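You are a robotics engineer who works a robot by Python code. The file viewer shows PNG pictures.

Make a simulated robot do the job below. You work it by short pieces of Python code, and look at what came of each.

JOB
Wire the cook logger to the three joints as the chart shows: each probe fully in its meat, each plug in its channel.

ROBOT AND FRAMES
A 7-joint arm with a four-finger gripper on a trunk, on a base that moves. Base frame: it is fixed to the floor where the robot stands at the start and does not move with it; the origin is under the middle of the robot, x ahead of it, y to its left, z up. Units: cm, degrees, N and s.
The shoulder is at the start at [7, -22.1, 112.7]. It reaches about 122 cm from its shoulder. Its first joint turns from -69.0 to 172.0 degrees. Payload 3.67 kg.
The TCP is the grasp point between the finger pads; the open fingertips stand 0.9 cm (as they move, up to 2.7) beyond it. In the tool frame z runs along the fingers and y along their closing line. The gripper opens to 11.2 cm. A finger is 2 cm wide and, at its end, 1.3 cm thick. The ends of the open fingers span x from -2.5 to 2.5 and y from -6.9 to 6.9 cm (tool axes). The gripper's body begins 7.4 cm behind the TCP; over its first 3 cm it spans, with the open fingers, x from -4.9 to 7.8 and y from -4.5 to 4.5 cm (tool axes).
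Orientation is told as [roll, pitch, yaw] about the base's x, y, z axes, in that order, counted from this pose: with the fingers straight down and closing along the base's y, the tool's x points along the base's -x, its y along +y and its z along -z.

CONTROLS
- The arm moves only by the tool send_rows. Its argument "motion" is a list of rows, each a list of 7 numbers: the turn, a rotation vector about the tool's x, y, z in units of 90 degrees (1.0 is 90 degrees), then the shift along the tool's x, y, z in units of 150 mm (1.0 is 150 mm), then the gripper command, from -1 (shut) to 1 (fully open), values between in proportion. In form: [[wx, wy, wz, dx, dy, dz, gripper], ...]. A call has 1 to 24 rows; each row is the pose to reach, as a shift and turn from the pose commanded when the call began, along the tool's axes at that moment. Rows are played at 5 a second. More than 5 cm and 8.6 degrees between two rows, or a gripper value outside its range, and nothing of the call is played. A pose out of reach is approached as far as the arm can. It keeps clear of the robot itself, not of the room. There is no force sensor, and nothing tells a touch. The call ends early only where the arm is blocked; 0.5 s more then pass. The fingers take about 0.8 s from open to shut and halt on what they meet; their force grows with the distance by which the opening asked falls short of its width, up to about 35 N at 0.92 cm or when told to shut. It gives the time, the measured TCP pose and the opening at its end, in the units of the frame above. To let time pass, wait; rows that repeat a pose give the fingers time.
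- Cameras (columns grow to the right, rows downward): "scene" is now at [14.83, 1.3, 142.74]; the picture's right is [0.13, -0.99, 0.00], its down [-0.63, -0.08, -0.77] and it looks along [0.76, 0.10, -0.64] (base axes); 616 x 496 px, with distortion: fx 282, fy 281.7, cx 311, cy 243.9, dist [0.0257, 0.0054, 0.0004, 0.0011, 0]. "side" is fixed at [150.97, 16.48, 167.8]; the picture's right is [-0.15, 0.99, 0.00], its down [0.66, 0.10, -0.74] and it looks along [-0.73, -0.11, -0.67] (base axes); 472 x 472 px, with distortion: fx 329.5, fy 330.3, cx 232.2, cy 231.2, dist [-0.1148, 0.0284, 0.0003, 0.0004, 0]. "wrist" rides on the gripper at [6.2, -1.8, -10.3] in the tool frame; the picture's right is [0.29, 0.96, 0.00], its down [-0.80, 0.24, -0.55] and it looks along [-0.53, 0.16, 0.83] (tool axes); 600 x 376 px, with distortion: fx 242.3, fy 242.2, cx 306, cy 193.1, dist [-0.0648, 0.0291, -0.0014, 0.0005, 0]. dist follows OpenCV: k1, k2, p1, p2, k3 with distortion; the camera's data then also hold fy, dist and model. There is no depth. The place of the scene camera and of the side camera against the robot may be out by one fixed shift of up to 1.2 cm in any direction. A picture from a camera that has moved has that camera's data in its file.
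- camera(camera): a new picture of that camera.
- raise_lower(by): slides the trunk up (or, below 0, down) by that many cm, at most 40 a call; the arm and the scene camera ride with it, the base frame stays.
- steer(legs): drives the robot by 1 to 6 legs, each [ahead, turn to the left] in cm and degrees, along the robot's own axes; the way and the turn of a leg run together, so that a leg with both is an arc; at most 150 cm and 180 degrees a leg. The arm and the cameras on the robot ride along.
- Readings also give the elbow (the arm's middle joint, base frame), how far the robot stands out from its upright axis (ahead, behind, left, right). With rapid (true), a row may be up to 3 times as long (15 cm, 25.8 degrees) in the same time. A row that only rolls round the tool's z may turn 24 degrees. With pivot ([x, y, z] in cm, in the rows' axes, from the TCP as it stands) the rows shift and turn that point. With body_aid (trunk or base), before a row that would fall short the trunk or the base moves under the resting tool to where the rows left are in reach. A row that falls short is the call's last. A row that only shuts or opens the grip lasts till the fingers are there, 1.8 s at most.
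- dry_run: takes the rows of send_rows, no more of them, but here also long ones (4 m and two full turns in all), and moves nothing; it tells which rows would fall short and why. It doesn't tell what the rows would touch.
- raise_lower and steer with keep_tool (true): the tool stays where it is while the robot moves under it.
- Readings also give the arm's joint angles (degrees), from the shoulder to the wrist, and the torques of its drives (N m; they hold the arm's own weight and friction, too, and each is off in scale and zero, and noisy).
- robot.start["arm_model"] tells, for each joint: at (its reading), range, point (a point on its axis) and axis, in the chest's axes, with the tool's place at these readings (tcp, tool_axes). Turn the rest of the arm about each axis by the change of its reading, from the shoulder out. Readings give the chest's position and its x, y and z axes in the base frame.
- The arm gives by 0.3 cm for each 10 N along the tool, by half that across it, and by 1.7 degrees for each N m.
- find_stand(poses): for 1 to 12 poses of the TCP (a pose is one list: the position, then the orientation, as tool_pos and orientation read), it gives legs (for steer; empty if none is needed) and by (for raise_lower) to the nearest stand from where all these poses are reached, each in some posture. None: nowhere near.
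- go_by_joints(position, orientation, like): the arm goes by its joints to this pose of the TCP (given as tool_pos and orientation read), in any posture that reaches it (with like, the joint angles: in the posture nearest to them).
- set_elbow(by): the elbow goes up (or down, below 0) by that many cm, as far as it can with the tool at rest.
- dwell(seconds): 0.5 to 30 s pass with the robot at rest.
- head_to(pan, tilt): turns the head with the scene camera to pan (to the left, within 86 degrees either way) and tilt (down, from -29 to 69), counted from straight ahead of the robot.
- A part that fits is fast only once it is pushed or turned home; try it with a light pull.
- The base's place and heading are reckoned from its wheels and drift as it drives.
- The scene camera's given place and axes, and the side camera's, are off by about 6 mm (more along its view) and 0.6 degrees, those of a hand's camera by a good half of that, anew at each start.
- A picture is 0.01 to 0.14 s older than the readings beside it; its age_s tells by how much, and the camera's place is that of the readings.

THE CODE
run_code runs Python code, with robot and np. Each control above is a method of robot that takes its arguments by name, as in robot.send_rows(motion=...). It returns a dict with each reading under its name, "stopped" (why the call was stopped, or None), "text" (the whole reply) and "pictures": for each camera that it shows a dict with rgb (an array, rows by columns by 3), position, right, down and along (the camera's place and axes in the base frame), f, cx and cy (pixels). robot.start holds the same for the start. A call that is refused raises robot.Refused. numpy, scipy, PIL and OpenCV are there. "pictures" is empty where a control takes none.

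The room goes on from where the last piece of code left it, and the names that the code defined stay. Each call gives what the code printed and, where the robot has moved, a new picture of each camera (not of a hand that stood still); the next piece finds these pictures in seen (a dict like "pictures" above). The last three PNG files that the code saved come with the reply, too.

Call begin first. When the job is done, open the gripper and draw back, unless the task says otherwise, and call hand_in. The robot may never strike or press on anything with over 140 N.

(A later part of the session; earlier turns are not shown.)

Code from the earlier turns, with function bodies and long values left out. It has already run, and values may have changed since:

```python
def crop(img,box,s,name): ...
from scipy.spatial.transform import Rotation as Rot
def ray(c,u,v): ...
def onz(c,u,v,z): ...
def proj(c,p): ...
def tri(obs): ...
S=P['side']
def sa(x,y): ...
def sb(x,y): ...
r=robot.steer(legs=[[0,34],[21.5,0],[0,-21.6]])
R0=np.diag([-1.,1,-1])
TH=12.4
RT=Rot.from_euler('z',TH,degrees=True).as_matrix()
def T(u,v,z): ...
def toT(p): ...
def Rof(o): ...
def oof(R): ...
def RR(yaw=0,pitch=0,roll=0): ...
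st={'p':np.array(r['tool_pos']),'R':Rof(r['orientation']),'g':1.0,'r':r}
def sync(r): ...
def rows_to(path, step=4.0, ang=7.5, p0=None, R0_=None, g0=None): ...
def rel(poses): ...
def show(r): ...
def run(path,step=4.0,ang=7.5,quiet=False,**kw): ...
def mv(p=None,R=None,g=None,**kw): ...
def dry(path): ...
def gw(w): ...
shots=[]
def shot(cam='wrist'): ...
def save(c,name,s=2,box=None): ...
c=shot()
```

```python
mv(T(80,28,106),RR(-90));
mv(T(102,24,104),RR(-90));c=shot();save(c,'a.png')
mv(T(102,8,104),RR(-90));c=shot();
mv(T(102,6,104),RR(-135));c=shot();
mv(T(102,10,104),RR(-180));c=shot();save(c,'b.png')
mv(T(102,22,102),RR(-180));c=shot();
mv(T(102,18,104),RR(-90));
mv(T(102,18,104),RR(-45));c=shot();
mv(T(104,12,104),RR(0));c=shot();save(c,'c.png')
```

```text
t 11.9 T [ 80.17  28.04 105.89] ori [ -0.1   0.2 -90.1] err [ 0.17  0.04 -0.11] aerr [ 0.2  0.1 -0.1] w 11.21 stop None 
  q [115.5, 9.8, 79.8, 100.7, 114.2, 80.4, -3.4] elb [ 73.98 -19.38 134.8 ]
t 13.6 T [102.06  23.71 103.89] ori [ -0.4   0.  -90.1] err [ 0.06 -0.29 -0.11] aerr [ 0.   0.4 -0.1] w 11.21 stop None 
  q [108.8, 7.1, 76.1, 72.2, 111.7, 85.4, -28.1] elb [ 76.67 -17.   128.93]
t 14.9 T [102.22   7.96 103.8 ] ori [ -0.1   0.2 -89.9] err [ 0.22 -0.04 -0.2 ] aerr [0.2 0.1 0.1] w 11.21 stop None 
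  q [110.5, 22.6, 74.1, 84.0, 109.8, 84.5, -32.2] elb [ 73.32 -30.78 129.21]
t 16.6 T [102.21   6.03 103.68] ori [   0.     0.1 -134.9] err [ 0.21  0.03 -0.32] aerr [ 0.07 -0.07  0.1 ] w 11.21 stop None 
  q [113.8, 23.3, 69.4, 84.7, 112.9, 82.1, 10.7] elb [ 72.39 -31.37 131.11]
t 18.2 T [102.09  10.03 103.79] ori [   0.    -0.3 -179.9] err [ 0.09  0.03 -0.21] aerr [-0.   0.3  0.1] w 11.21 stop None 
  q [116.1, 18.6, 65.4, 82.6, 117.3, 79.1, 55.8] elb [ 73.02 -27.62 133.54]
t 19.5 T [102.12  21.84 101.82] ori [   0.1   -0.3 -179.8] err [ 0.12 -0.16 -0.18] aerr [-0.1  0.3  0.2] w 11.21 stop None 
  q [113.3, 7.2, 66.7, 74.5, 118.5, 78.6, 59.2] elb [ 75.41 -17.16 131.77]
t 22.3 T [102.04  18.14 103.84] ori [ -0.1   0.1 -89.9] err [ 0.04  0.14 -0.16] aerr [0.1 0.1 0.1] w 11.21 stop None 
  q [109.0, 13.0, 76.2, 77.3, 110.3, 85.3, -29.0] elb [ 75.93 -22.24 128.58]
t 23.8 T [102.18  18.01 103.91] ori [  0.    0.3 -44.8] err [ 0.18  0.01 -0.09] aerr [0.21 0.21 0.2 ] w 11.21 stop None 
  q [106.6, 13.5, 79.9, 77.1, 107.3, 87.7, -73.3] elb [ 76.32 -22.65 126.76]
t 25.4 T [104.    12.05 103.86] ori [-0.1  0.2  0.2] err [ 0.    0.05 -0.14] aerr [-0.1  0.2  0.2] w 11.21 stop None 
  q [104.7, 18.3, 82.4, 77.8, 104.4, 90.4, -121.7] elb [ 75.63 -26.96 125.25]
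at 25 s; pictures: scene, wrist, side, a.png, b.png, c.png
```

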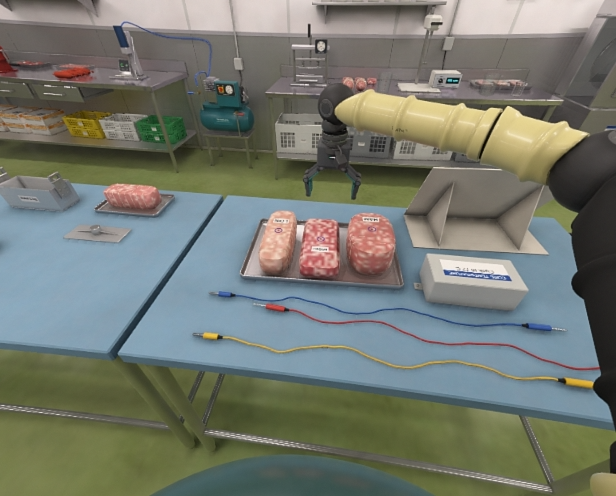

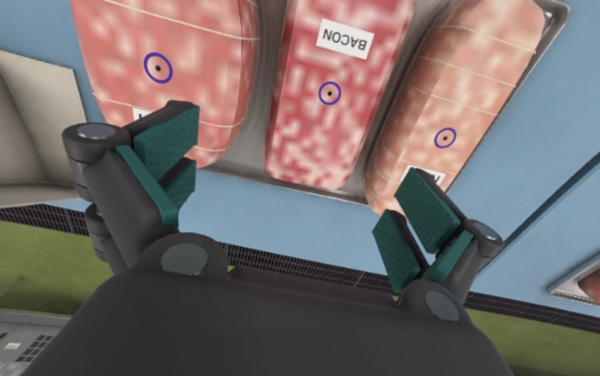

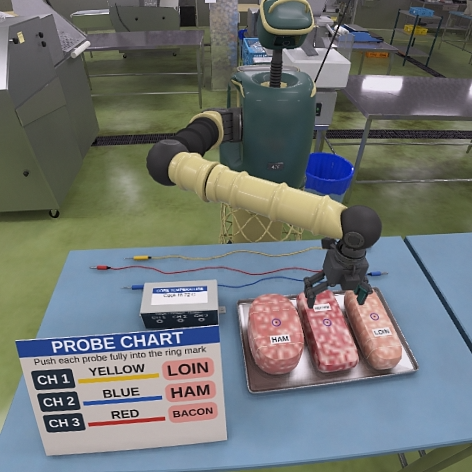

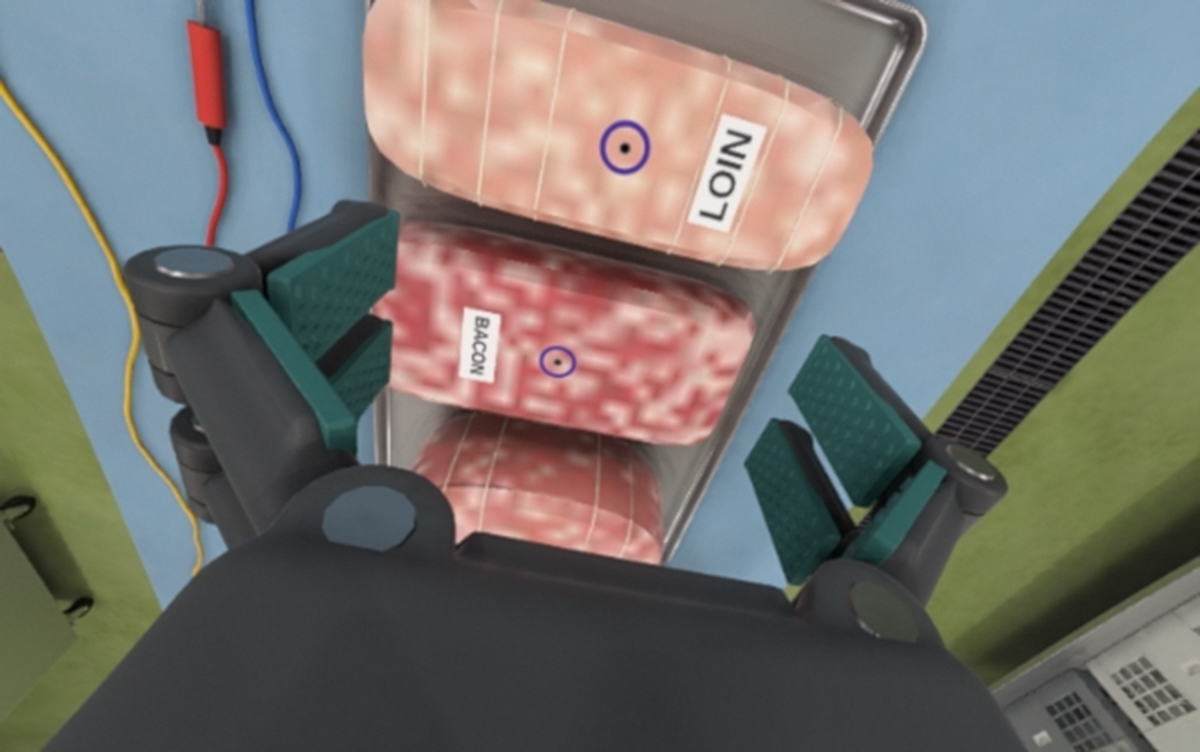

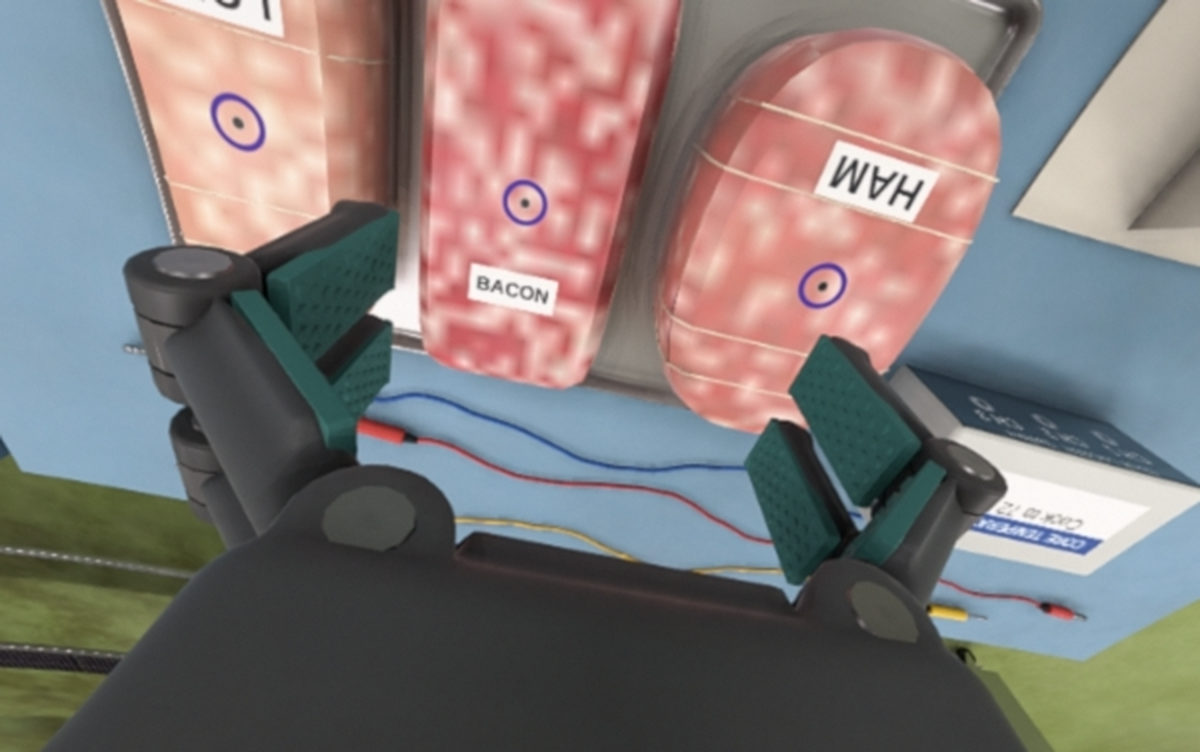

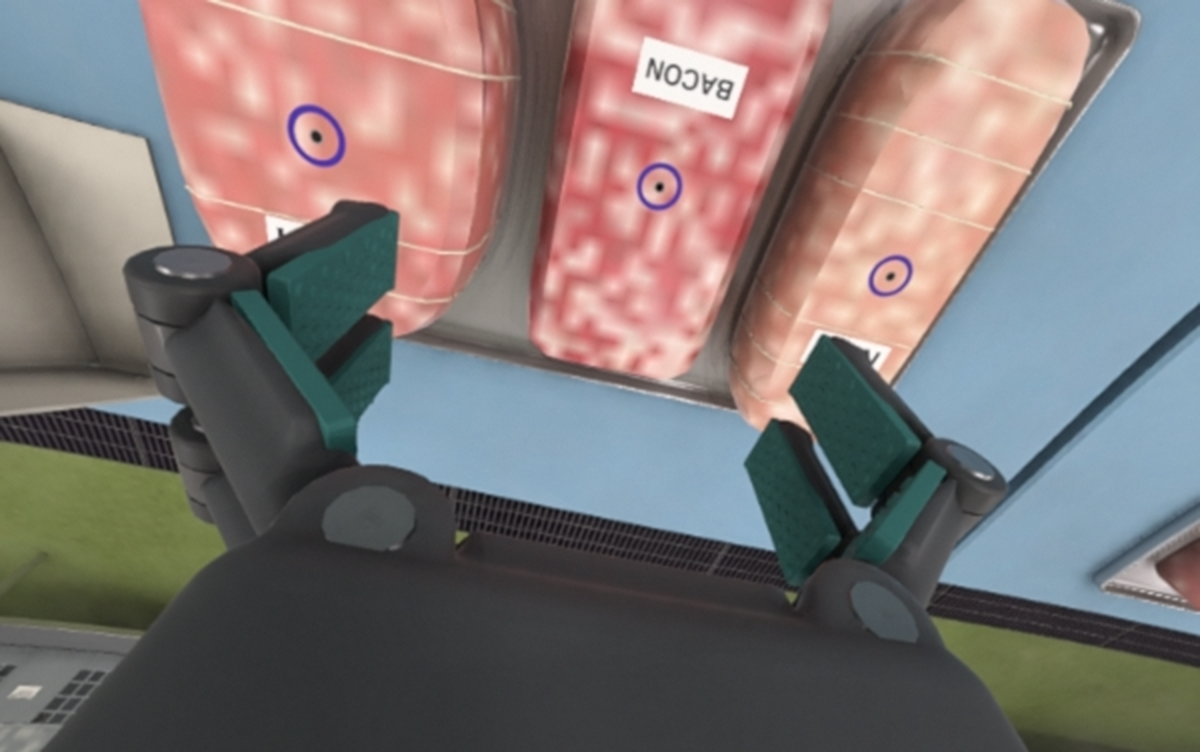

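```python
mv(T(102,12,104),RR(0,-40));c=shot();save(c,'a.png')
mv(T(102,25,101),RR(0,-40));c=shot();
mv(T(103,0,103),RR(0,-40));c=shot();save(c,'b.png')
mv(T(103,8,104),RR(0,0,30));c=shot();
mv(T(103,18,104),RR(-40,0,-20));c=shot();
mv(T(103,12,104),RR(-90,25,0));c=shot();
mv(T(103,12,104),RR(-90,-20,0));c=shot();
mv(T(103,14,104),RR(-160,30,0));c=shot();save(c,'c.png')
```

```text
t 26.9 T [102.14  12.04 103.83] ori [  0. -40.   0.] err [ 0.14  0.04 -0.17] aerr [-0. -0. -0.] w 11.21 stop None 
  q [109.7, 25.4, 75.5, 105.2, 65.2, 73.4, -94.2] elb [ 73.13 -33.02 128.18]
t 28.2 T [102.13  24.97 100.79] ori [ -0.2 -39.8  -0.1] err [ 0.13 -0.03 -0.21] aerr [-0.15  0.2  -0.23] w 11.21 stop None 
  q [106.9, 11.4, 75.9, 95.8, 64.9, 75.2, -89.4] elb [ 76.43 -20.89 126.8 ]
t 30.7 T [103.25  -0.23 102.69] ori [  0.  -39.9   0. ] err [ 0.25 -0.23 -0.31] aerr [-0.   0.1  0. ] w 11.21 stop None 
  q [110.0, 37.6, 73.1, 109.4, 63.9, 69.1, -101.0] elb [ 68.24 -43.18 126.54]
t 33.2 T [103.12   8.09 103.71] ori [29.9  0.   0. ] err [ 0.12  0.09 -0.29] aerr [-0.1 -0.  -0. ] w 11.21 stop None 
  q [98.6, 33.4, 88.6, 87.2, 115.3, 69.7, -128.9] elb [ 72.26 -39.55 119.29]
t 35.5 T [103.06  18.01 103.88] ori [-20.3   0.  -40.1] err [ 0.06  0.01 -0.12] aerr [-0.23  0.19 -0.1 ] w 11.21 stop None 
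  q [108.8, 2.1, 70.1, 60.2, 117.1, 104.0, -86.6] elb [ 77.02 -12.74 128.2 ]
t 37.7 T [103.12  12.09 103.77] ori [ -0.2  25.2 -90.2] err [ 0.12  0.09 -0.23] aerr [ 0.2   0.18 -0.12] w 11.21 stop None 
  q [108.1, 27.2, 75.3, 85.1, 122.2, 65.3, -38.7] elb [ 72.94 -34.74 126.83]
t 39.3 T [103.14  12.01 103.9 ] ori [  0.  -20.  -89.9] err [ 0.14  0.01 -0.1 ] aerr [ 0.  -0.   0.1] w 11.21 stop None 
  q [117.3, 7.3, 60.4, 74.8, 112.9, 91.9, -33.1] elb [ 73.97 -17.58 134.91]
t 42.1 T [103.02  14.11 103.88] ori [   0.    29.9 -160.1] err [ 0.02  0.11 -0.12] aerr [-0.03  0.09 -0.1 ] w 11.21 stop None 
  q [126.1, 18.6, 54.2, 98.8, 95.9, 46.6, 57.6] elb [ 68.84 -27.7  140.59]
at 42 s; pictures: scene, wrist, side, a.png, b.png, c.png
```

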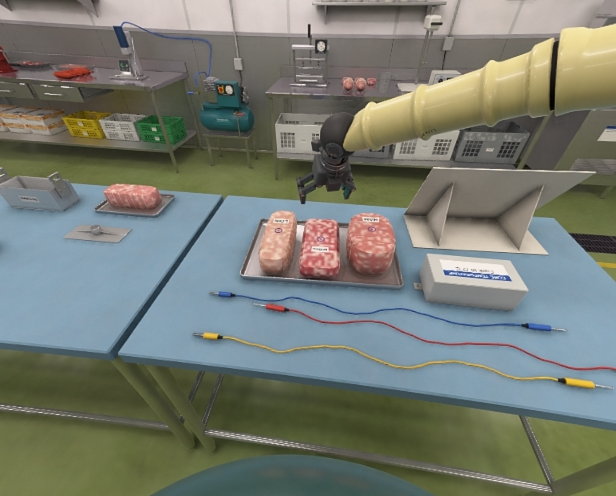

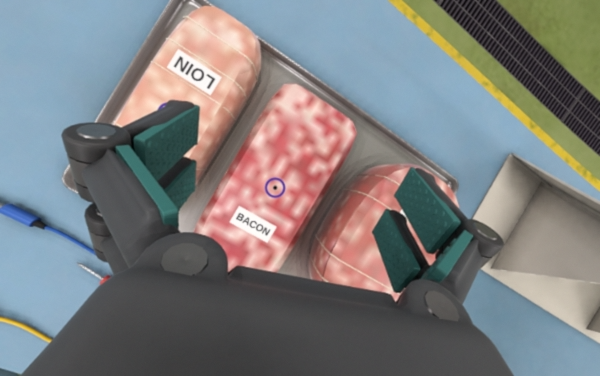

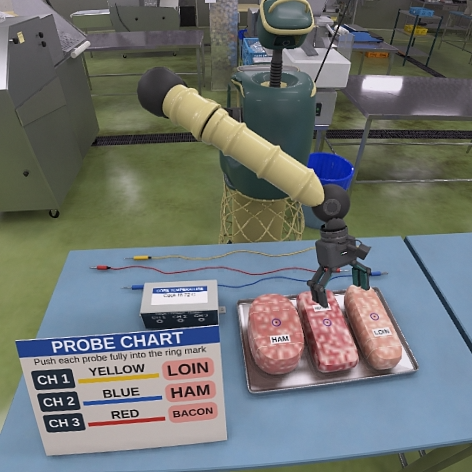

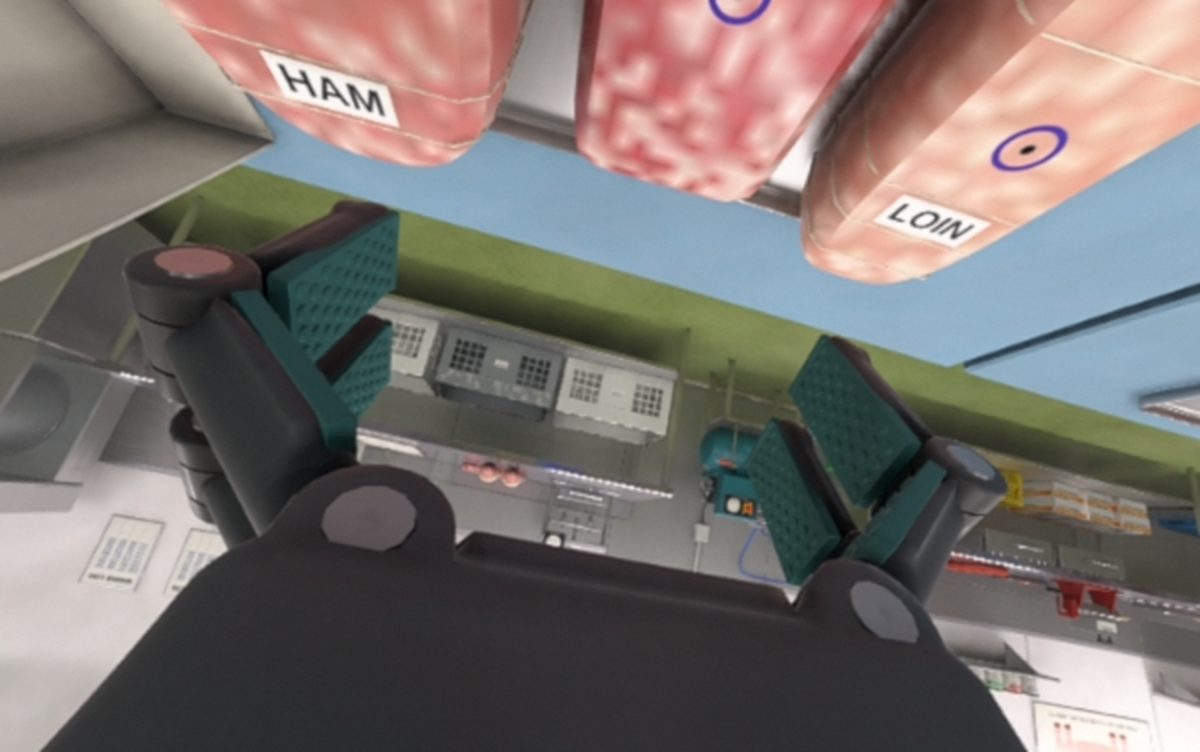

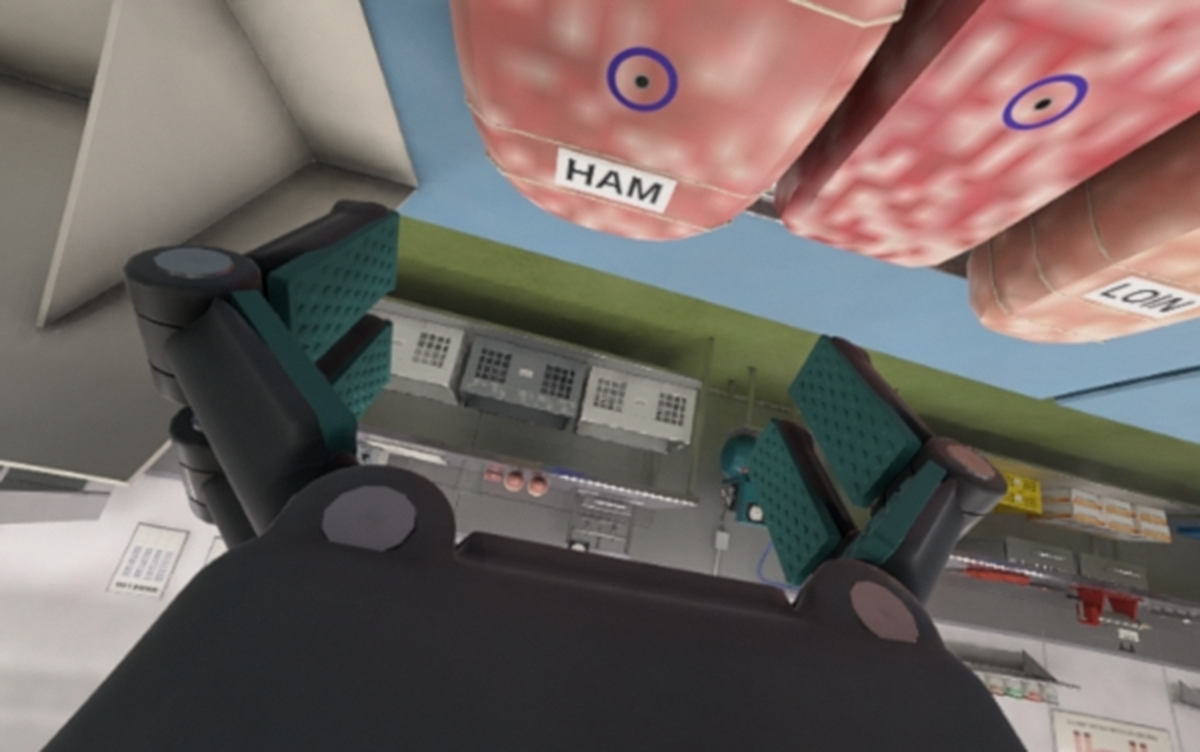

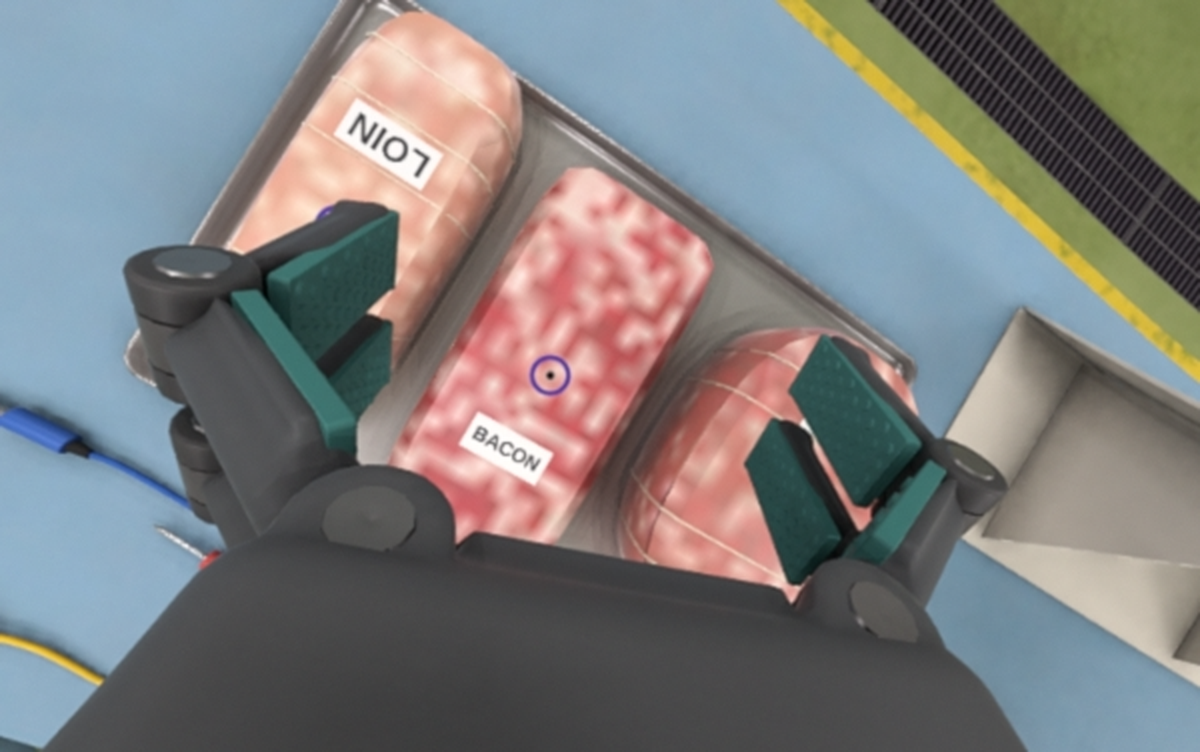

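```python
from scipy.optimize import least_squares
from scipy import ndimage as ndi
def find_dots(c):
    im=c['rgb'].astype(float);R,G,B=im[...,0],im[...,1],im[...,2]
    m=(B>G+25)&(R>G+8)&(B>R-5)
    m=ndi.binary_closing(m,iterations=1)|m
    lab,n=ndi.label(m,np.ones((3,3)));out=[]
    for i in range(1,n+1):
        a=lab==i
        if a.sum()<25: continue
        f=ndi.binary_fill_holes(a)
        if f.sum()<a.sum()*1.3: continue
        inner=ndi.binary_erosion(f&~a,iterations=1)
        if inner.sum()<10: continue
        bg=np.median(R[inner]);w=np.clip(bg-R-25,0,None)*inner
        if w.sum()<50: continue
        yy,xx=np.indices(w.shape);out.append(((w*xx).sum()/w.sum(),(w*yy).sum()/w.sum()))
    return out
ring0={'ham':T(104.4,-1.2,92.95),'bacon':T(102.8,13.8,88.9),'loin':T(103.1,27,90.5)}
OBS=[]
for c in shots:
    if c['cam']!='wrist': continue
    for d in find_dots(c):
        e={k:np.linalg.norm(proj(c,p)-d) for k,p in ring0.items()};k=min(e,key=e.get)
        if e[k]<50: OBS.append((c['id'],k,*d))
print(len(OBS))
def corr(c,x):
    # x: 3 shift (camera axes), 3 rotvec deg (camera axes)
    A=np.stack([c['right'],c['down'],c['along']],1)
    U,_,Vt=np.linalg.svd(A);A=U@Vt
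    d=dict(c);d['position']=np.array(c['position'])+A@x[:3];A=A@Rot.from_rotvec(np.radians(x[3:6])).as_matrix()
    d['right'],d['down'],d['along']=A.T;return d
def BA(OBS,init,fix=None):
    names=sorted({o[1] for o in OBS})
    def res(x):
        h=x[:6] if fix is None else fix
        r=[proj(corr(shots[i],h),x[6+3*names.index(k):9+3*names.index(k)])-[u,v] for i,k,u,v in OBS]
        return np.concatenate(r+[x[:3]/0.6,x[3:6]/0.6])
    x0=np.concatenate([np.zeros(6)]+[init[k] for k in names])
    s=least_squares(res,x0,loss='soft_l1')
    r=s.fun[:-6].reshape(-1,2)
    cov=np.linalg.inv(s.jac.T@s.jac)*np.mean(r**2)
    return s.x[:6],{k:s.x[6+3*i:9+3*i] for i,k in enumerate(names)},r,np.sqrt(np.diag(cov))
HE,PT,rs,sd=BA(OBS,ring0)
print(HE,sd,{k:toT(p) for k,p in PT.items()},np.sqrt(np.mean(rs**2)))
for o,e in zip(OBS,rs): print(o[0],o[1],np.array(o[2:]),e)
for c in shots[:6]: print(c['tR'].T@(c['position']-c['tp']),c['tR'].T@c['along'])
```

```text
29
[ 0.42  0.05 -0.77 -0.02  0.23 -0.17] [0.07 0.08 0.04 0.18 0.12 0.11 0.02 0.02 0.06 0.03 0.03 0.06 0.03 0.03 0.06] {'bacon': array([101.62,  14.32,  88.29]), 'ham': array([103.22,  -0.75,  92.45]), 'loin': array([101.84,  27.62,  89.99])} 0.5884668436917562
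4 loin [312.02  73.68] [0.87 1.  ]
4 bacon [278.48 180.58] [0.64 0.7 ]
5 bacon [315.44  43.74] [-0.1   0.21]
5 ham [288.24 198.98] [-0.07 -0.34]
6 bacon [254.27  33.3 ] [-0.11 -0.63]
6 ham [341.32 174.24] [-0.09 -0.39]
7 loin [118.61  61.03] [ 0.37 -0.05]
7 bacon [262.05 101.17] [0.51 0.18]
7 ham [410.83 142.81] [0.51 0.01]
8 loin [240.81 102.87] [-0.18  1.13]
8 bacon [369.17 139.06] [0.09 1.03]
8 ham [519.57 183.23] [0.1  0.97]
9 loin [391.66  61.75] [ 0.31 -0.03]
9 bacon [269.28 121.13] [0.3  0.08]
10 ham [157.8   67.93] [-0.6  0.9]
10 bacon [329.33  93.11] [-0.79  0.63]
10 loin [444.79 137.84] [-0.73  0.67]
11 loin [513.41  74.47] [-0.68  0.08]
12 loin [365.77  46.86] [ 0.42 -0.66]
13 ham [320.52  40.44] [ 0.14 -0.85]
13 bacon [520.99  51.62] [-0.14 -0.16]
14 ham [103.   93.3] [0.32 0.19]
14 bacon [284.83  87.21] [-0.55 -0.01]
15 loin [450.99  81.19] [ 0.08 -0.61]
15 bacon [314.44 123.91] [ 0.37 -0.33]
16 loin [313.5   19.69] [ 0.11 -2.05]
16 bacon [278.51 145.75] [-0.18 -1.19]
17 bacon [310.51  24.98] [-0.56 -0.12]
18 bacon [274.65 187.24] [-0.56 -0.3 ]
[  6.2   -1.91 -10.12] [-0.53  0.16  0.83]
[  6.33  -1.87 -10.2 ] [-0.53  0.16  0.83]
[  6.15  -2.   -10.08] [-0.53  0.16  0.83]
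[  6.1   -1.85 -10.36] [-0.53  0.16  0.83]
[  6.23  -1.96 -10.33] [-0.53  0.16  0.83]
[  6.22  -1.96 -10.29] [-0.53  0.16  0.83]
at 42 s; pictures: none, as the robot has not moved
```

```python
for i in range(3):
    r=robot.camera(camera='wrist');c=r['pictures']['wrist']
    print(list(r.keys()) if i==0 else '',r['text'][:200],c['position'],c['along']*100,find_dots(c))
    r=robot.dwell(seconds=0.5);print(r['tool_pos'],r['orientation'],r['joint angles'],r['chest position'], st['p'])
cmdT={4:(T(102,24,104),RR(-90)),5:(T(102,8,104),RR(-90)),6:(T(102,6,104),RR(-135)),7:(T(102,10,104),RR(-180)),8:(T(102,22,102),RR(-180)),9:(T(102,18,104),RR(-45)),10:(T(104,12,104),RR(0)),
11:(T(102,12,104),RR(0,-40)),12:(T(102,25,101),RR(0,-40)),13:(T(103,0,103),RR(0,-40)),14:(T(103,8,104),RR(0,0,30)),15:(T(103,18,104),RR(-40,0,-20)),16:(T(103,12,104),RR(-90,25,0)),17:(T(103,12,104),RR(-90,-20,0)),18:(T(103,14,104),RR(-160,30,0))}
for i,(p,R) in cmdT.items():
    c=shots[i]
    print(i,c['tR'].T@(c['position']-c['tp']),R.T@(c['position']-p),100*c['tR'].T@c['along'],100*R.T@c['along'])
```

```text
['stopped', 'text', 'taken', 'pictures'] taken [ 96.74  37.54 115.94] [  4.72 -15.85 -98.62] [(np.float64(274.6448922863099), np.float64(187.24322446143154))]
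[97.6, 35.89, 103.84] [0.1, 29.8, -147.4] [126.1, 18.6, 54.2, 98.8, 96.0, 46.6, 57.4] [17.88, 12.2, 112.63] [ 97.59  35.79 104.  ]
 taken [ 96.75  37.55 115.9 ] [  4.7 -16.  -98.6] [(np.float64(274.42984409799556), np.float64(186.96139569413512))]
[97.6, 35.89, 103.83] [0.1, 29.8, -147.4] [126.0, 18.6, 54.3, 98.8, 96.0, 46.6, 57.4] [17.89, 12.2, 112.63] [ 97.59  35.79 104.  ]
 taken [ 96.73  37.62 115.81] [  4.71 -16.09 -98.59] [(np.float64(274.3766323024055), np.float64(186.95463917525774))]
[97.6, 35.89, 103.83] [0.1, 29.8, -147.4] [126.0, 18.6, 54.3, 98.8, 96.0, 46.6, 57.4] [17.89, 12.2, 112.63] [ 97.59  35.79 104.  ]
4 [  6.23  -1.96 -10.33] [  5.94  -1.81 -10.23] [-52.9   15.76  83.39] [-52.92  15.09  83.5 ]
5 [  6.22  -1.96 -10.29] [  6.15  -1.73 -10.12] [-53.06  15.94  83.25] [-52.74  15.89  83.46]
6 [  6.14  -1.93 -10.28] [ 6.29 -1.82 -9.97] [-53.14  15.86  83.21] [-52.97  15.95  83.3 ]
7 [  6.12  -1.98 -10.19] [ 6.26 -2.02 -9.95] [-52.96  15.94  83.31] [-53.37  16.03  83.03]
8 [  6.11  -1.94 -10.14] [ 6.28 -1.82 -9.92] [-53.01  15.72  83.32] [-53.39  16.05  83.01]
9 [  6.15  -1.8  -10.09] [  5.97  -1.68 -10.03] [-53.25  15.56  83.2 ] [-52.76  15.75  83.48]
10 [  6.12  -1.81 -10.18] [  6.08  -1.77 -10.06] [-53.04  16.05  83.24] [-52.69  16.09  83.45]
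11 [  6.15  -1.69 -10.28] [  6.15  -1.65 -10.06] [-53.01  15.73  83.32] [-53.01  15.73  83.32]
12 [  6.05  -1.79 -10.4 ] [  6.05  -1.76 -10.18] [-53.1   15.93  83.22] [-52.83  15.48  83.48]
13 [  6.04  -1.84 -10.34] [ 6.03 -2.07 -9.96] [-53.03  15.93  83.27] [-52.88  15.93  83.36]
14 [  6.19  -1.83 -10.35] [  6.07  -1.88 -10.06] [-52.94  16.04  83.3 ] [-52.94  15.89  83.33]
15 [  6.02  -1.84 -10.23] [  5.97  -1.69 -10.14] [-52.94  15.85  83.35] [-52.91  15.33  83.46]
16 [  6.08  -1.87 -10.26] [  6.04  -1.71 -10.04] [-53.34  15.86  83.09] [-53.1   15.53  83.31]
17 [  6.17  -1.92 -10.22] [  6.22  -1.8  -10.13] [-53.04  15.8   83.29] [-53.01  15.94  83.28]
18 [  6.15  -1.84 -10.38] [  6.16  -1.93 -10.23] [-53.04  15.92  83.26] [-53.21  15.91  83.15]
at 44 s; pictures: scene, wrist, side
```

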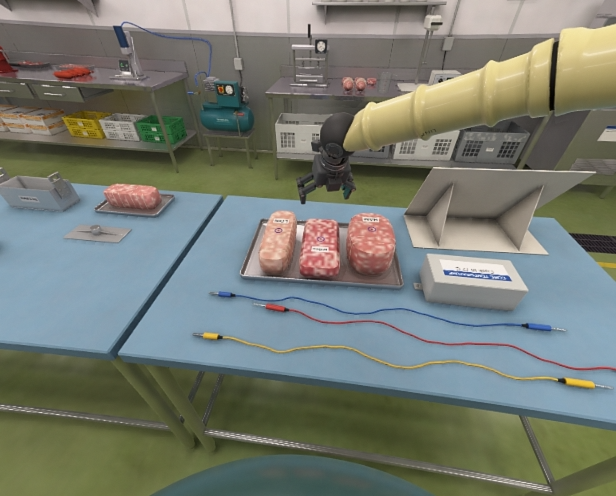

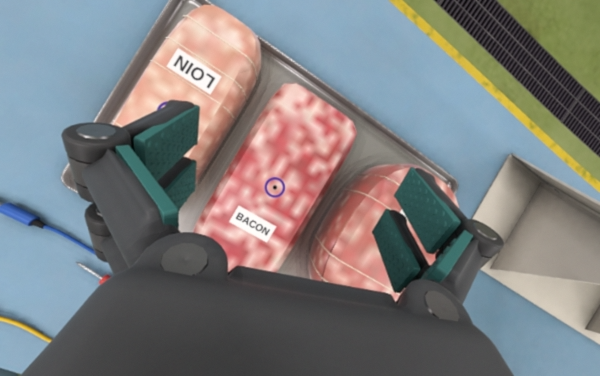

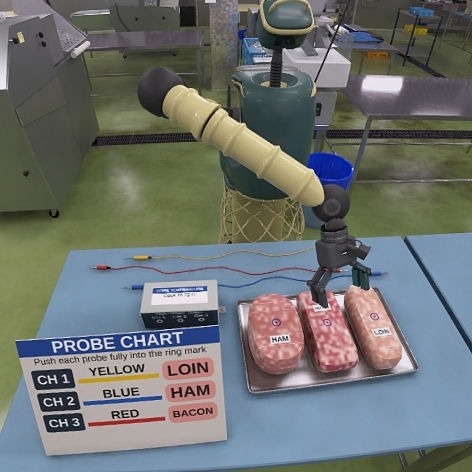

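```python
W=[c for c in shots if c['cam']=='wrist']
cp=np.mean([c['tR'].T@(c['position']-c['tp']) for c in W],0)
cA=Rot.from_matrix([c['tR'].T@np.stack([c['right'],c['down'],c['along']],1) for c in W]).mean().as_matrix()
print(cp,cA)
def camfrom(p,R,base):
    d=dict(base);d['position']=p+R@cp;d['right'],d['down'],d['along']=(R@cA).T;return d
def blend(c,w):
    a=camfrom(c['tp'],c['tR'],c);d=dict(c)
    for k in('position','right','down','along'): d[k]=(1-w)*np.array(c[k])+w*a[k]
    return d
keep=list(shots)
for w in(0,.3,.5,.7,1):
    shots[:]=[blend(c,w) for c in keep];h,pt,rs,sd=BA(OBS,ring0);print(w,h,np.sqrt(np.mean(rs**2)),[toT(p) for p in pt.values()])
shots[:]=[camfrom(*cmdT[c['id']],c) if c['id'] in cmdT else c for c in keep];h,pt,rs,sd=BA(OBS,ring0);print('cmd',h,np.sqrt(np.mean(rs**2)),[toT(p) for p in pt.values()])
shots[:]=keep
def shot(cam='wrist',settle=True):
    if settle: st['r']=robot.dwell(seconds=0.5)
    r=robot.camera(camera=cam);c=dict(r['pictures'][cam]);c['tp']=np.array(st['r']['tool_pos']);c['tR']=Rof(st['r']['orientation']);c['cam']=cam;c['cmd']=(st['p'].copy(),st['R'].copy())
    shots.append(c);c['id']=len(shots)-1;return c
mv(T(103,-3,103),RR(-150));c=shot();save(c,'a.png')
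```

```text
[  6.14  -1.88 -10.25] [[ 0.29 -0.8  -0.53]
 [ 0.96  0.24  0.16]
 [ 0.   -0.55  0.83]]
0 [ 0.42  0.05 -0.77 -0.02  0.23 -0.17] 0.5884668436917562 [array([101.62,  14.32,  88.29]), array([103.22,  -0.75,  92.45]), array([101.84,  27.62,  89.99])]
0.3 [ 0.41  0.07 -0.76  0.02  0.22 -0.1 ] 0.43908148529510743 [array([101.62,  14.3 ,  88.31]), array([103.21,  -0.76,  92.49]), array([101.85,  27.6 ,  89.99])]
0.5 [ 0.4   0.09 -0.75  0.05  0.22 -0.05] 0.37599032780860836 [array([101.63,  14.28,  88.32]), array([103.2 ,  -0.76,  92.52]), array([101.86,  27.58,  90.  ])]
0.7 [ 0.39  0.11 -0.74  0.07  0.22 -0.01] 0.36116028639878195 [array([101.63,  14.27,  88.33]), array([103.19,  -0.77,  92.54]), array([101.87,  27.57,  90.01])]
1 [ 0.37  0.14 -0.72  0.09  0.22  0.06] 0.43571545810704504 [array([101.64,  14.25,  88.35]), array([103.17,  -0.78,  92.59]), array([101.88,  27.54,  90.04])]
cmd [ 0.35 -0.04 -0.77 -0.15  0.31  0.11] 1.0311965781747923 [array([101.56,  14.3 ,  88.37]), array([103.04,  -0.81,  92.66]), array([101.87,  27.71,  89.88])]
t 45.0 T [102.93  -2.79 102.99] ori [  -0.4    0.2 -149.8] err [-0.07  0.21 -0.01] aerr [0.45 0.03 0.2 ] w 11.21 stop None 
  q [121.1, 27.4, 56.4, 86.8, 119.5, 75.2, 17.2] elb [ 69.03 -35.07 135.66]
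at 45 s; pictures: scene, wrist, side, a.png
```

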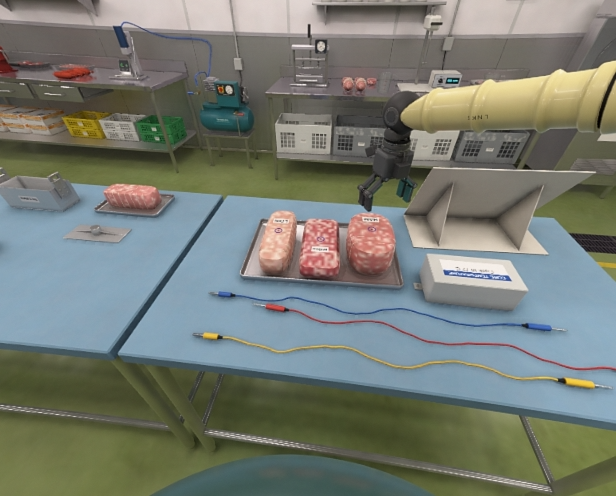

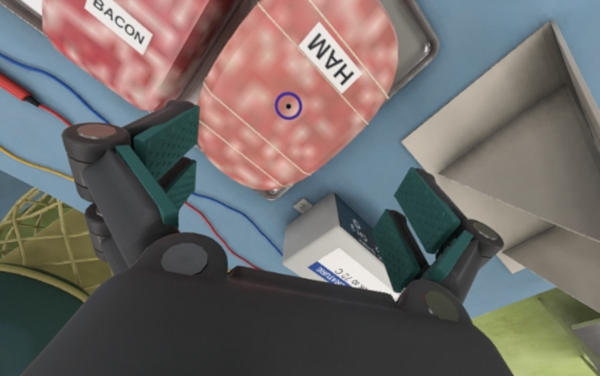

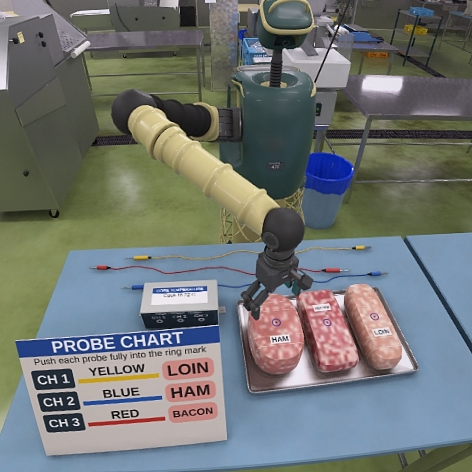

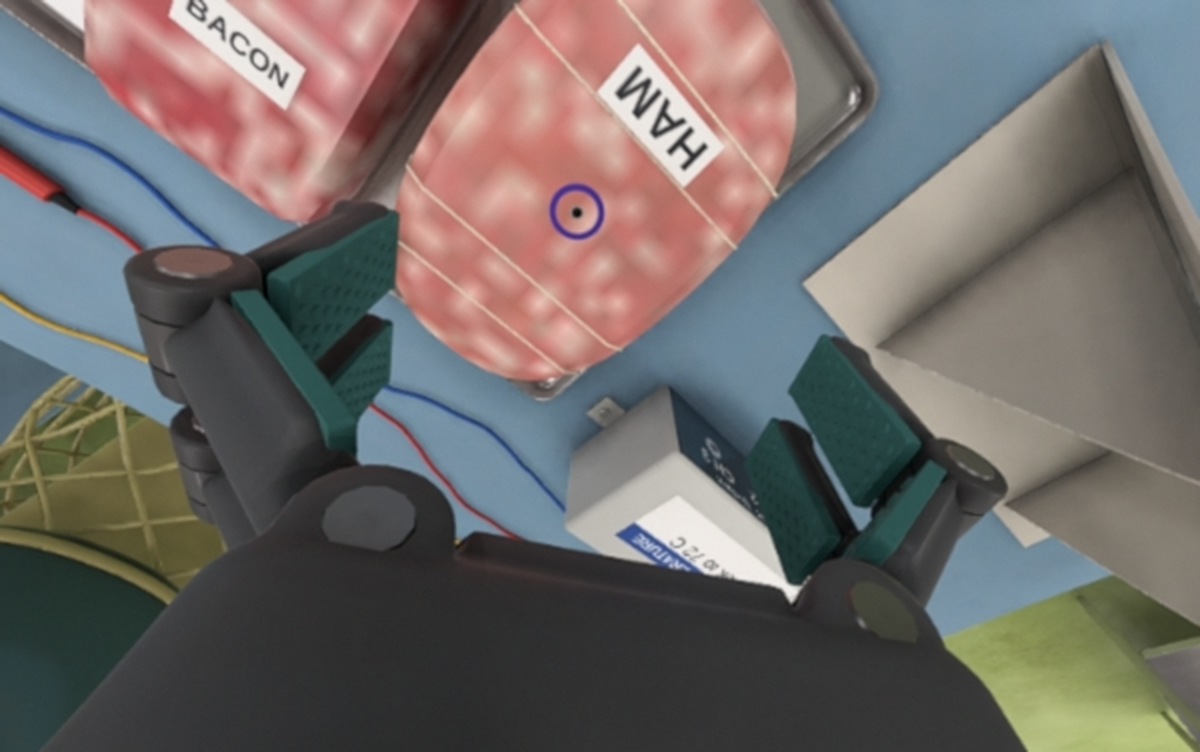

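```python
keep=list(shots)
shots[:]=[blend(c,.6) for c in keep];HE,PT,rs,sd=BA(OBS,ring0);shots[:]=keep
print(HE)
def cc(c):
    if isinstance(c,(int,np.integer)): c=shots[c]
    return corr(blend(c,.6),HE) if c['cam']=='wrist' else c
WC=corr(camfrom(np.zeros(3),np.eye(3),shots[0]),HE)  # wrist camera in the tool frame
print(WC['position'],WC['along'])
def h(i,x,y,s=2,o=(0,0)): return (cc(i),o[0]+(x+.5)/s-.5,o[1]+(y+.5)/s-.5)
def tT(obs):
    p,e=tri(obs);return toT(p),e
print('stand base nl',tT([h(19,805,283),h(7,1014,212),h(10,148,138),h(18,928,441)][:3]))
print('stand base fl',tT([h(19,1104,42),h(13,416,186),h(11,273,141),h(18,1023,308)]))
print('rib top',tT([h(13,38,325),(seen['scene'],447.5,185.5)]))
print('logger top fl',tT([h(19,680,448),h(7,963,424)]))
print('logger bottom fl',tT([h(19,668,388),h(7,905,364)]))
save(seen['scene'],'a.png',6,(390,150,616,320))
```

```text
[ 0.39  0.1  -0.74  0.06  0.22 -0.03]
[  6.57  -1.59 -10.92] [-0.53  0.16  0.83]
stand base nl (array([109.11, -16.63,  81.57]), [0.02, 0.11, 0.11])
stand base fl (array([128.05, -15.22,  82.33]), [0.06, 0.1, 0.05, 0.07])
rib top (array([111.79, -19.58, 103.83]), [0.39, 0.39])
logger top fl (array([ 97.09, -15.8 ,  90.46]), [0.05, 0.05])
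logger bottom fl (array([ 96.51, -16.76,  81.78]), [0.09, 0.09])
at 45 s; pictures: a.png
```

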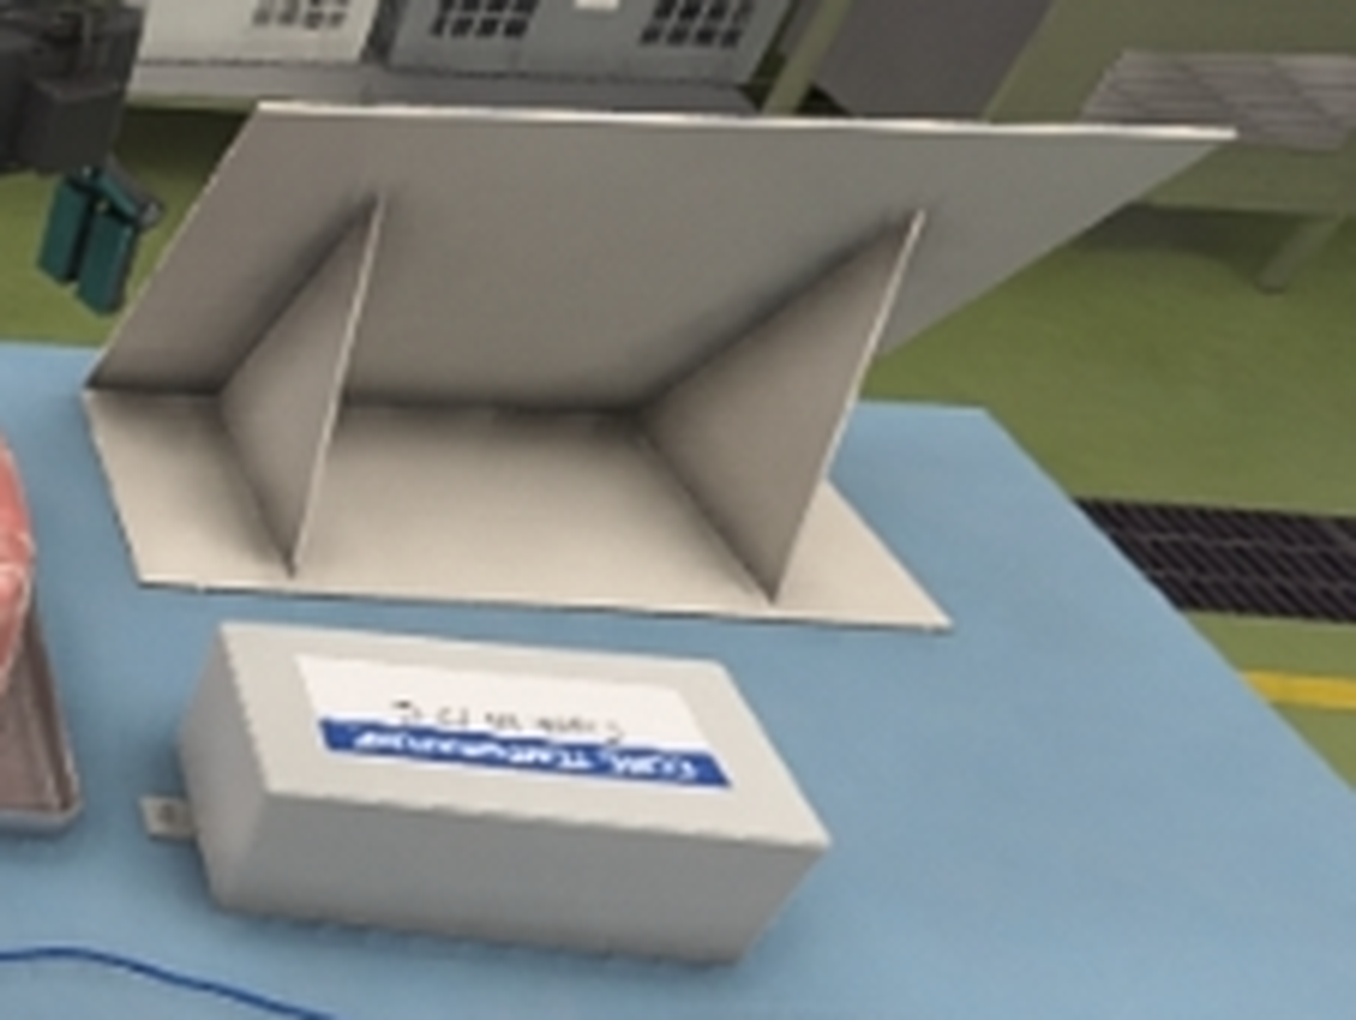

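```python
print('rib top',tT([h(13,38,325),(seen['scene'],453,183)]))
print('chart top l',tT([(S,218.5,325),(seen['scene'],433.3,167)]))
print('rib foot',toT(onz(seen['scene'],390+292/6,150+576/6,82.5)))
mv(T(97,-6,103),RR(-135))
mv(T(98,-16,98),RR(-135));c=shot();save(c,'a.png')
mv(T(98,-23,96),RR(-150));c=shot();save(c,'b.png')
```

```text
rib top (array([114.3 , -21.78, 103.43]), [0.41, 0.41])
chart top l (array([114.3 , -15.86, 108.43]), [0.99, 0.99])
rib foot [111.47 -22.92  82.5 ]
t 46.3 T [ 97.06  -5.82 102.71] ori [   0.     0.  -134.7] err [ 0.06  0.18 -0.29] aerr [-0.  -0.   0.3] w 11.21 stop None 
  q [123.5, 34.0, 56.7, 97.6, 116.2, 75.2, 6.6] elb [ 65.58 -40.64 135.74]
t 47.5 T [ 97.96 -15.89  97.81] ori [  -0.2   -0.4 -134.9] err [-0.04  0.11 -0.19] aerr [-0.14  0.42  0.1 ] w 11.21 stop None 
  q [121.7, 41.4, 52.8, 97.5, 112.2, 73.6, -0.1] elb [ 63.04 -46.24 132.42]
t 48.9 T [ 98.09 -22.84  95.7 ] ori [  -0.2   -0.1 -150.1] err [ 0.09  0.16 -0.3 ] aerr [ 0.12  0.19 -0.1 ] w 11.21 stop None 
  q [122.7, 46.2, 49.0, 97.1, 111.0, 72.3, 9.6] elb [ 60.45 -49.85 130.94]
at 49 s; pictures: scene, wrist, side, a.png, b.png
```

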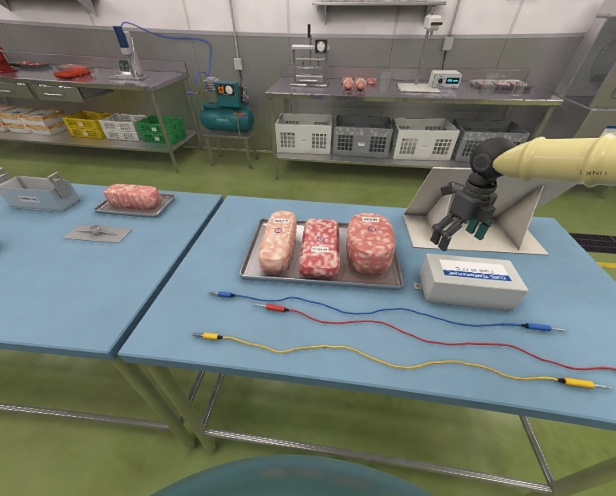

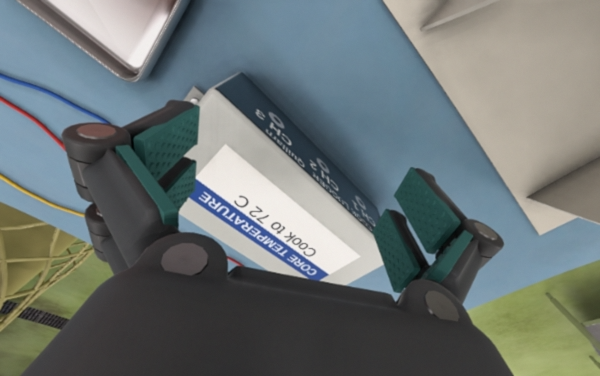

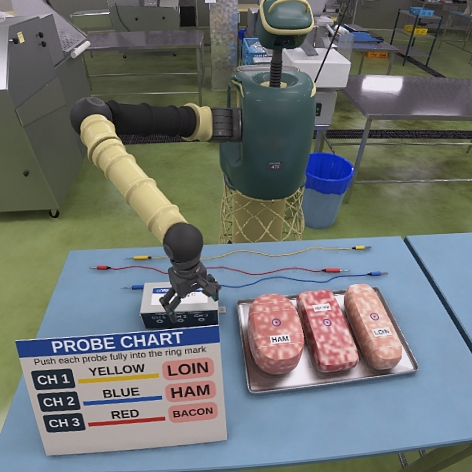

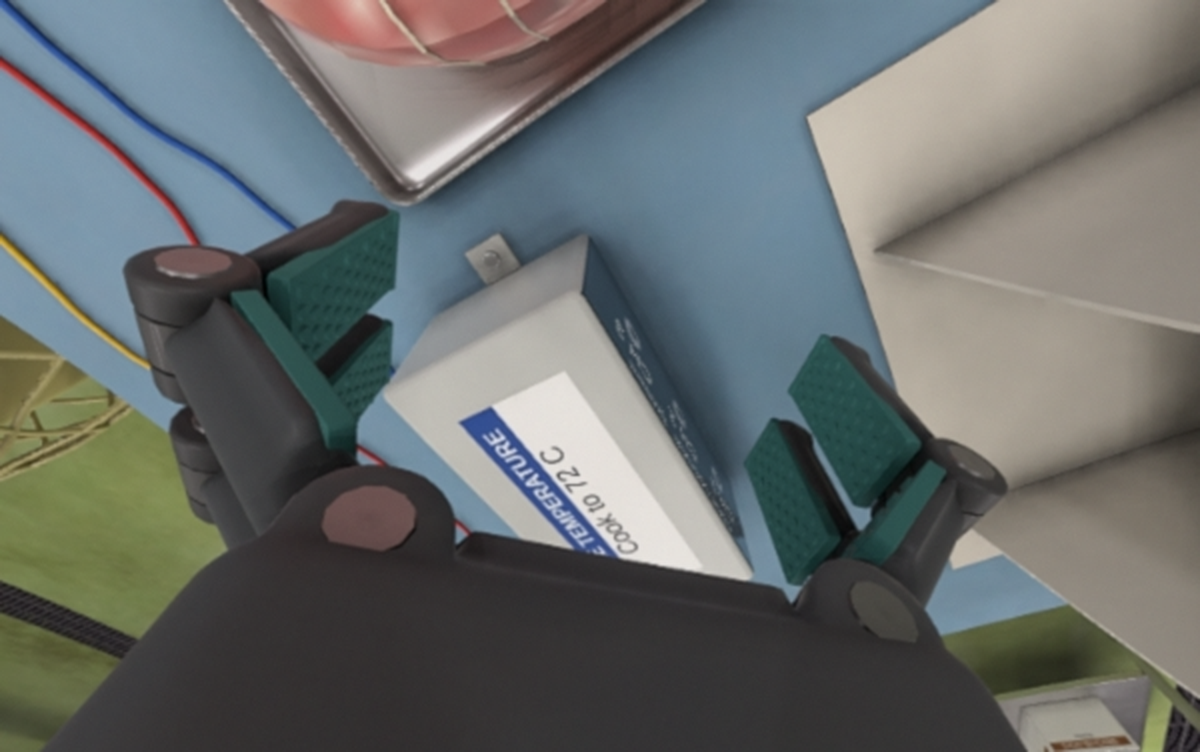

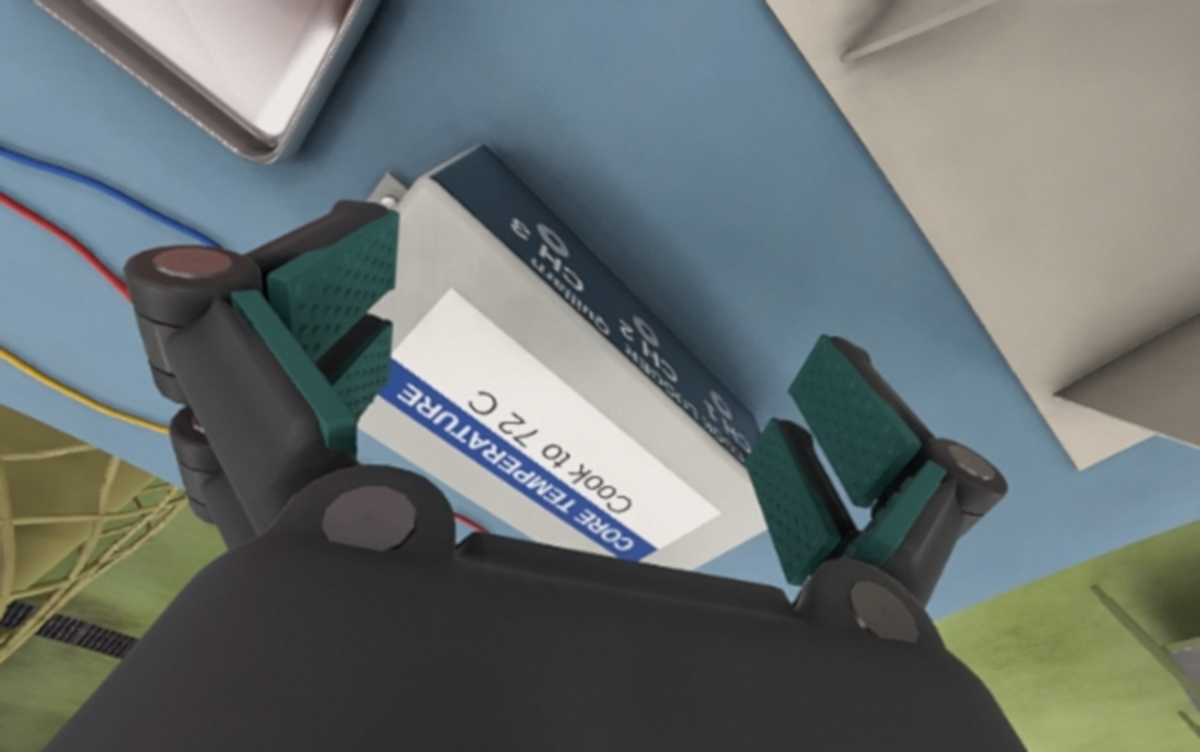

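```python
print('rib foot',tT([h(20,876,249),h(21,843,59)]))
mv(T(100.3,-21,93.5),RR(-180));c=shot();save(c,'a.png',4,(150,0,450,260))
mv(T(100.3,-27,93.0),RR(-180));c=shot();save(c,'b.png',4,(150,0,450,260))
mv(T(100.3,-33,93.0),RR(-180));c=shot();save(c,'c.png',4,(150,0,450,260))
```

```text
rib foot (array([110.73, -24.65,  81.81]), [0.08, 0.08])
t 51.0 T [100.36 -20.94  93.36] ori [  -0.3    0.1 -179.9] err [ 0.06  0.06 -0.14] aerr [ 0.3 -0.1  0.1] w 11.21 stop None 
  q [121.5, 41.7, 46.2, 93.9, 113.3, 68.3, 38.5] elb [ 62.96 -46.5  131.64]
t 52.4 T [100.54 -26.93  92.87] ori [  -0.4    0.  -179.9] err [ 0.24  0.07 -0.13] aerr [0.4 0.  0.1] w 11.21 stop None 
  q [121.9, 45.8, 44.8, 92.6, 112.5, 69.2, 33.6] elb [ 60.74 -49.6  130.55]
t 53.7 T [100.49 -33.05  92.86] ori [  -0.4    0.2 -179.8] err [ 0.19 -0.05 -0.14] aerr [ 0.4 -0.2  0.2] w 11.21 stop None 
  q [122.5, 49.6, 43.5, 90.3, 111.8, 70.4, 28.2] elb [ 58.58 -52.16 129.47]
at 54 s; pictures: scene, wrist, side, a.png, b.png, c.png
```

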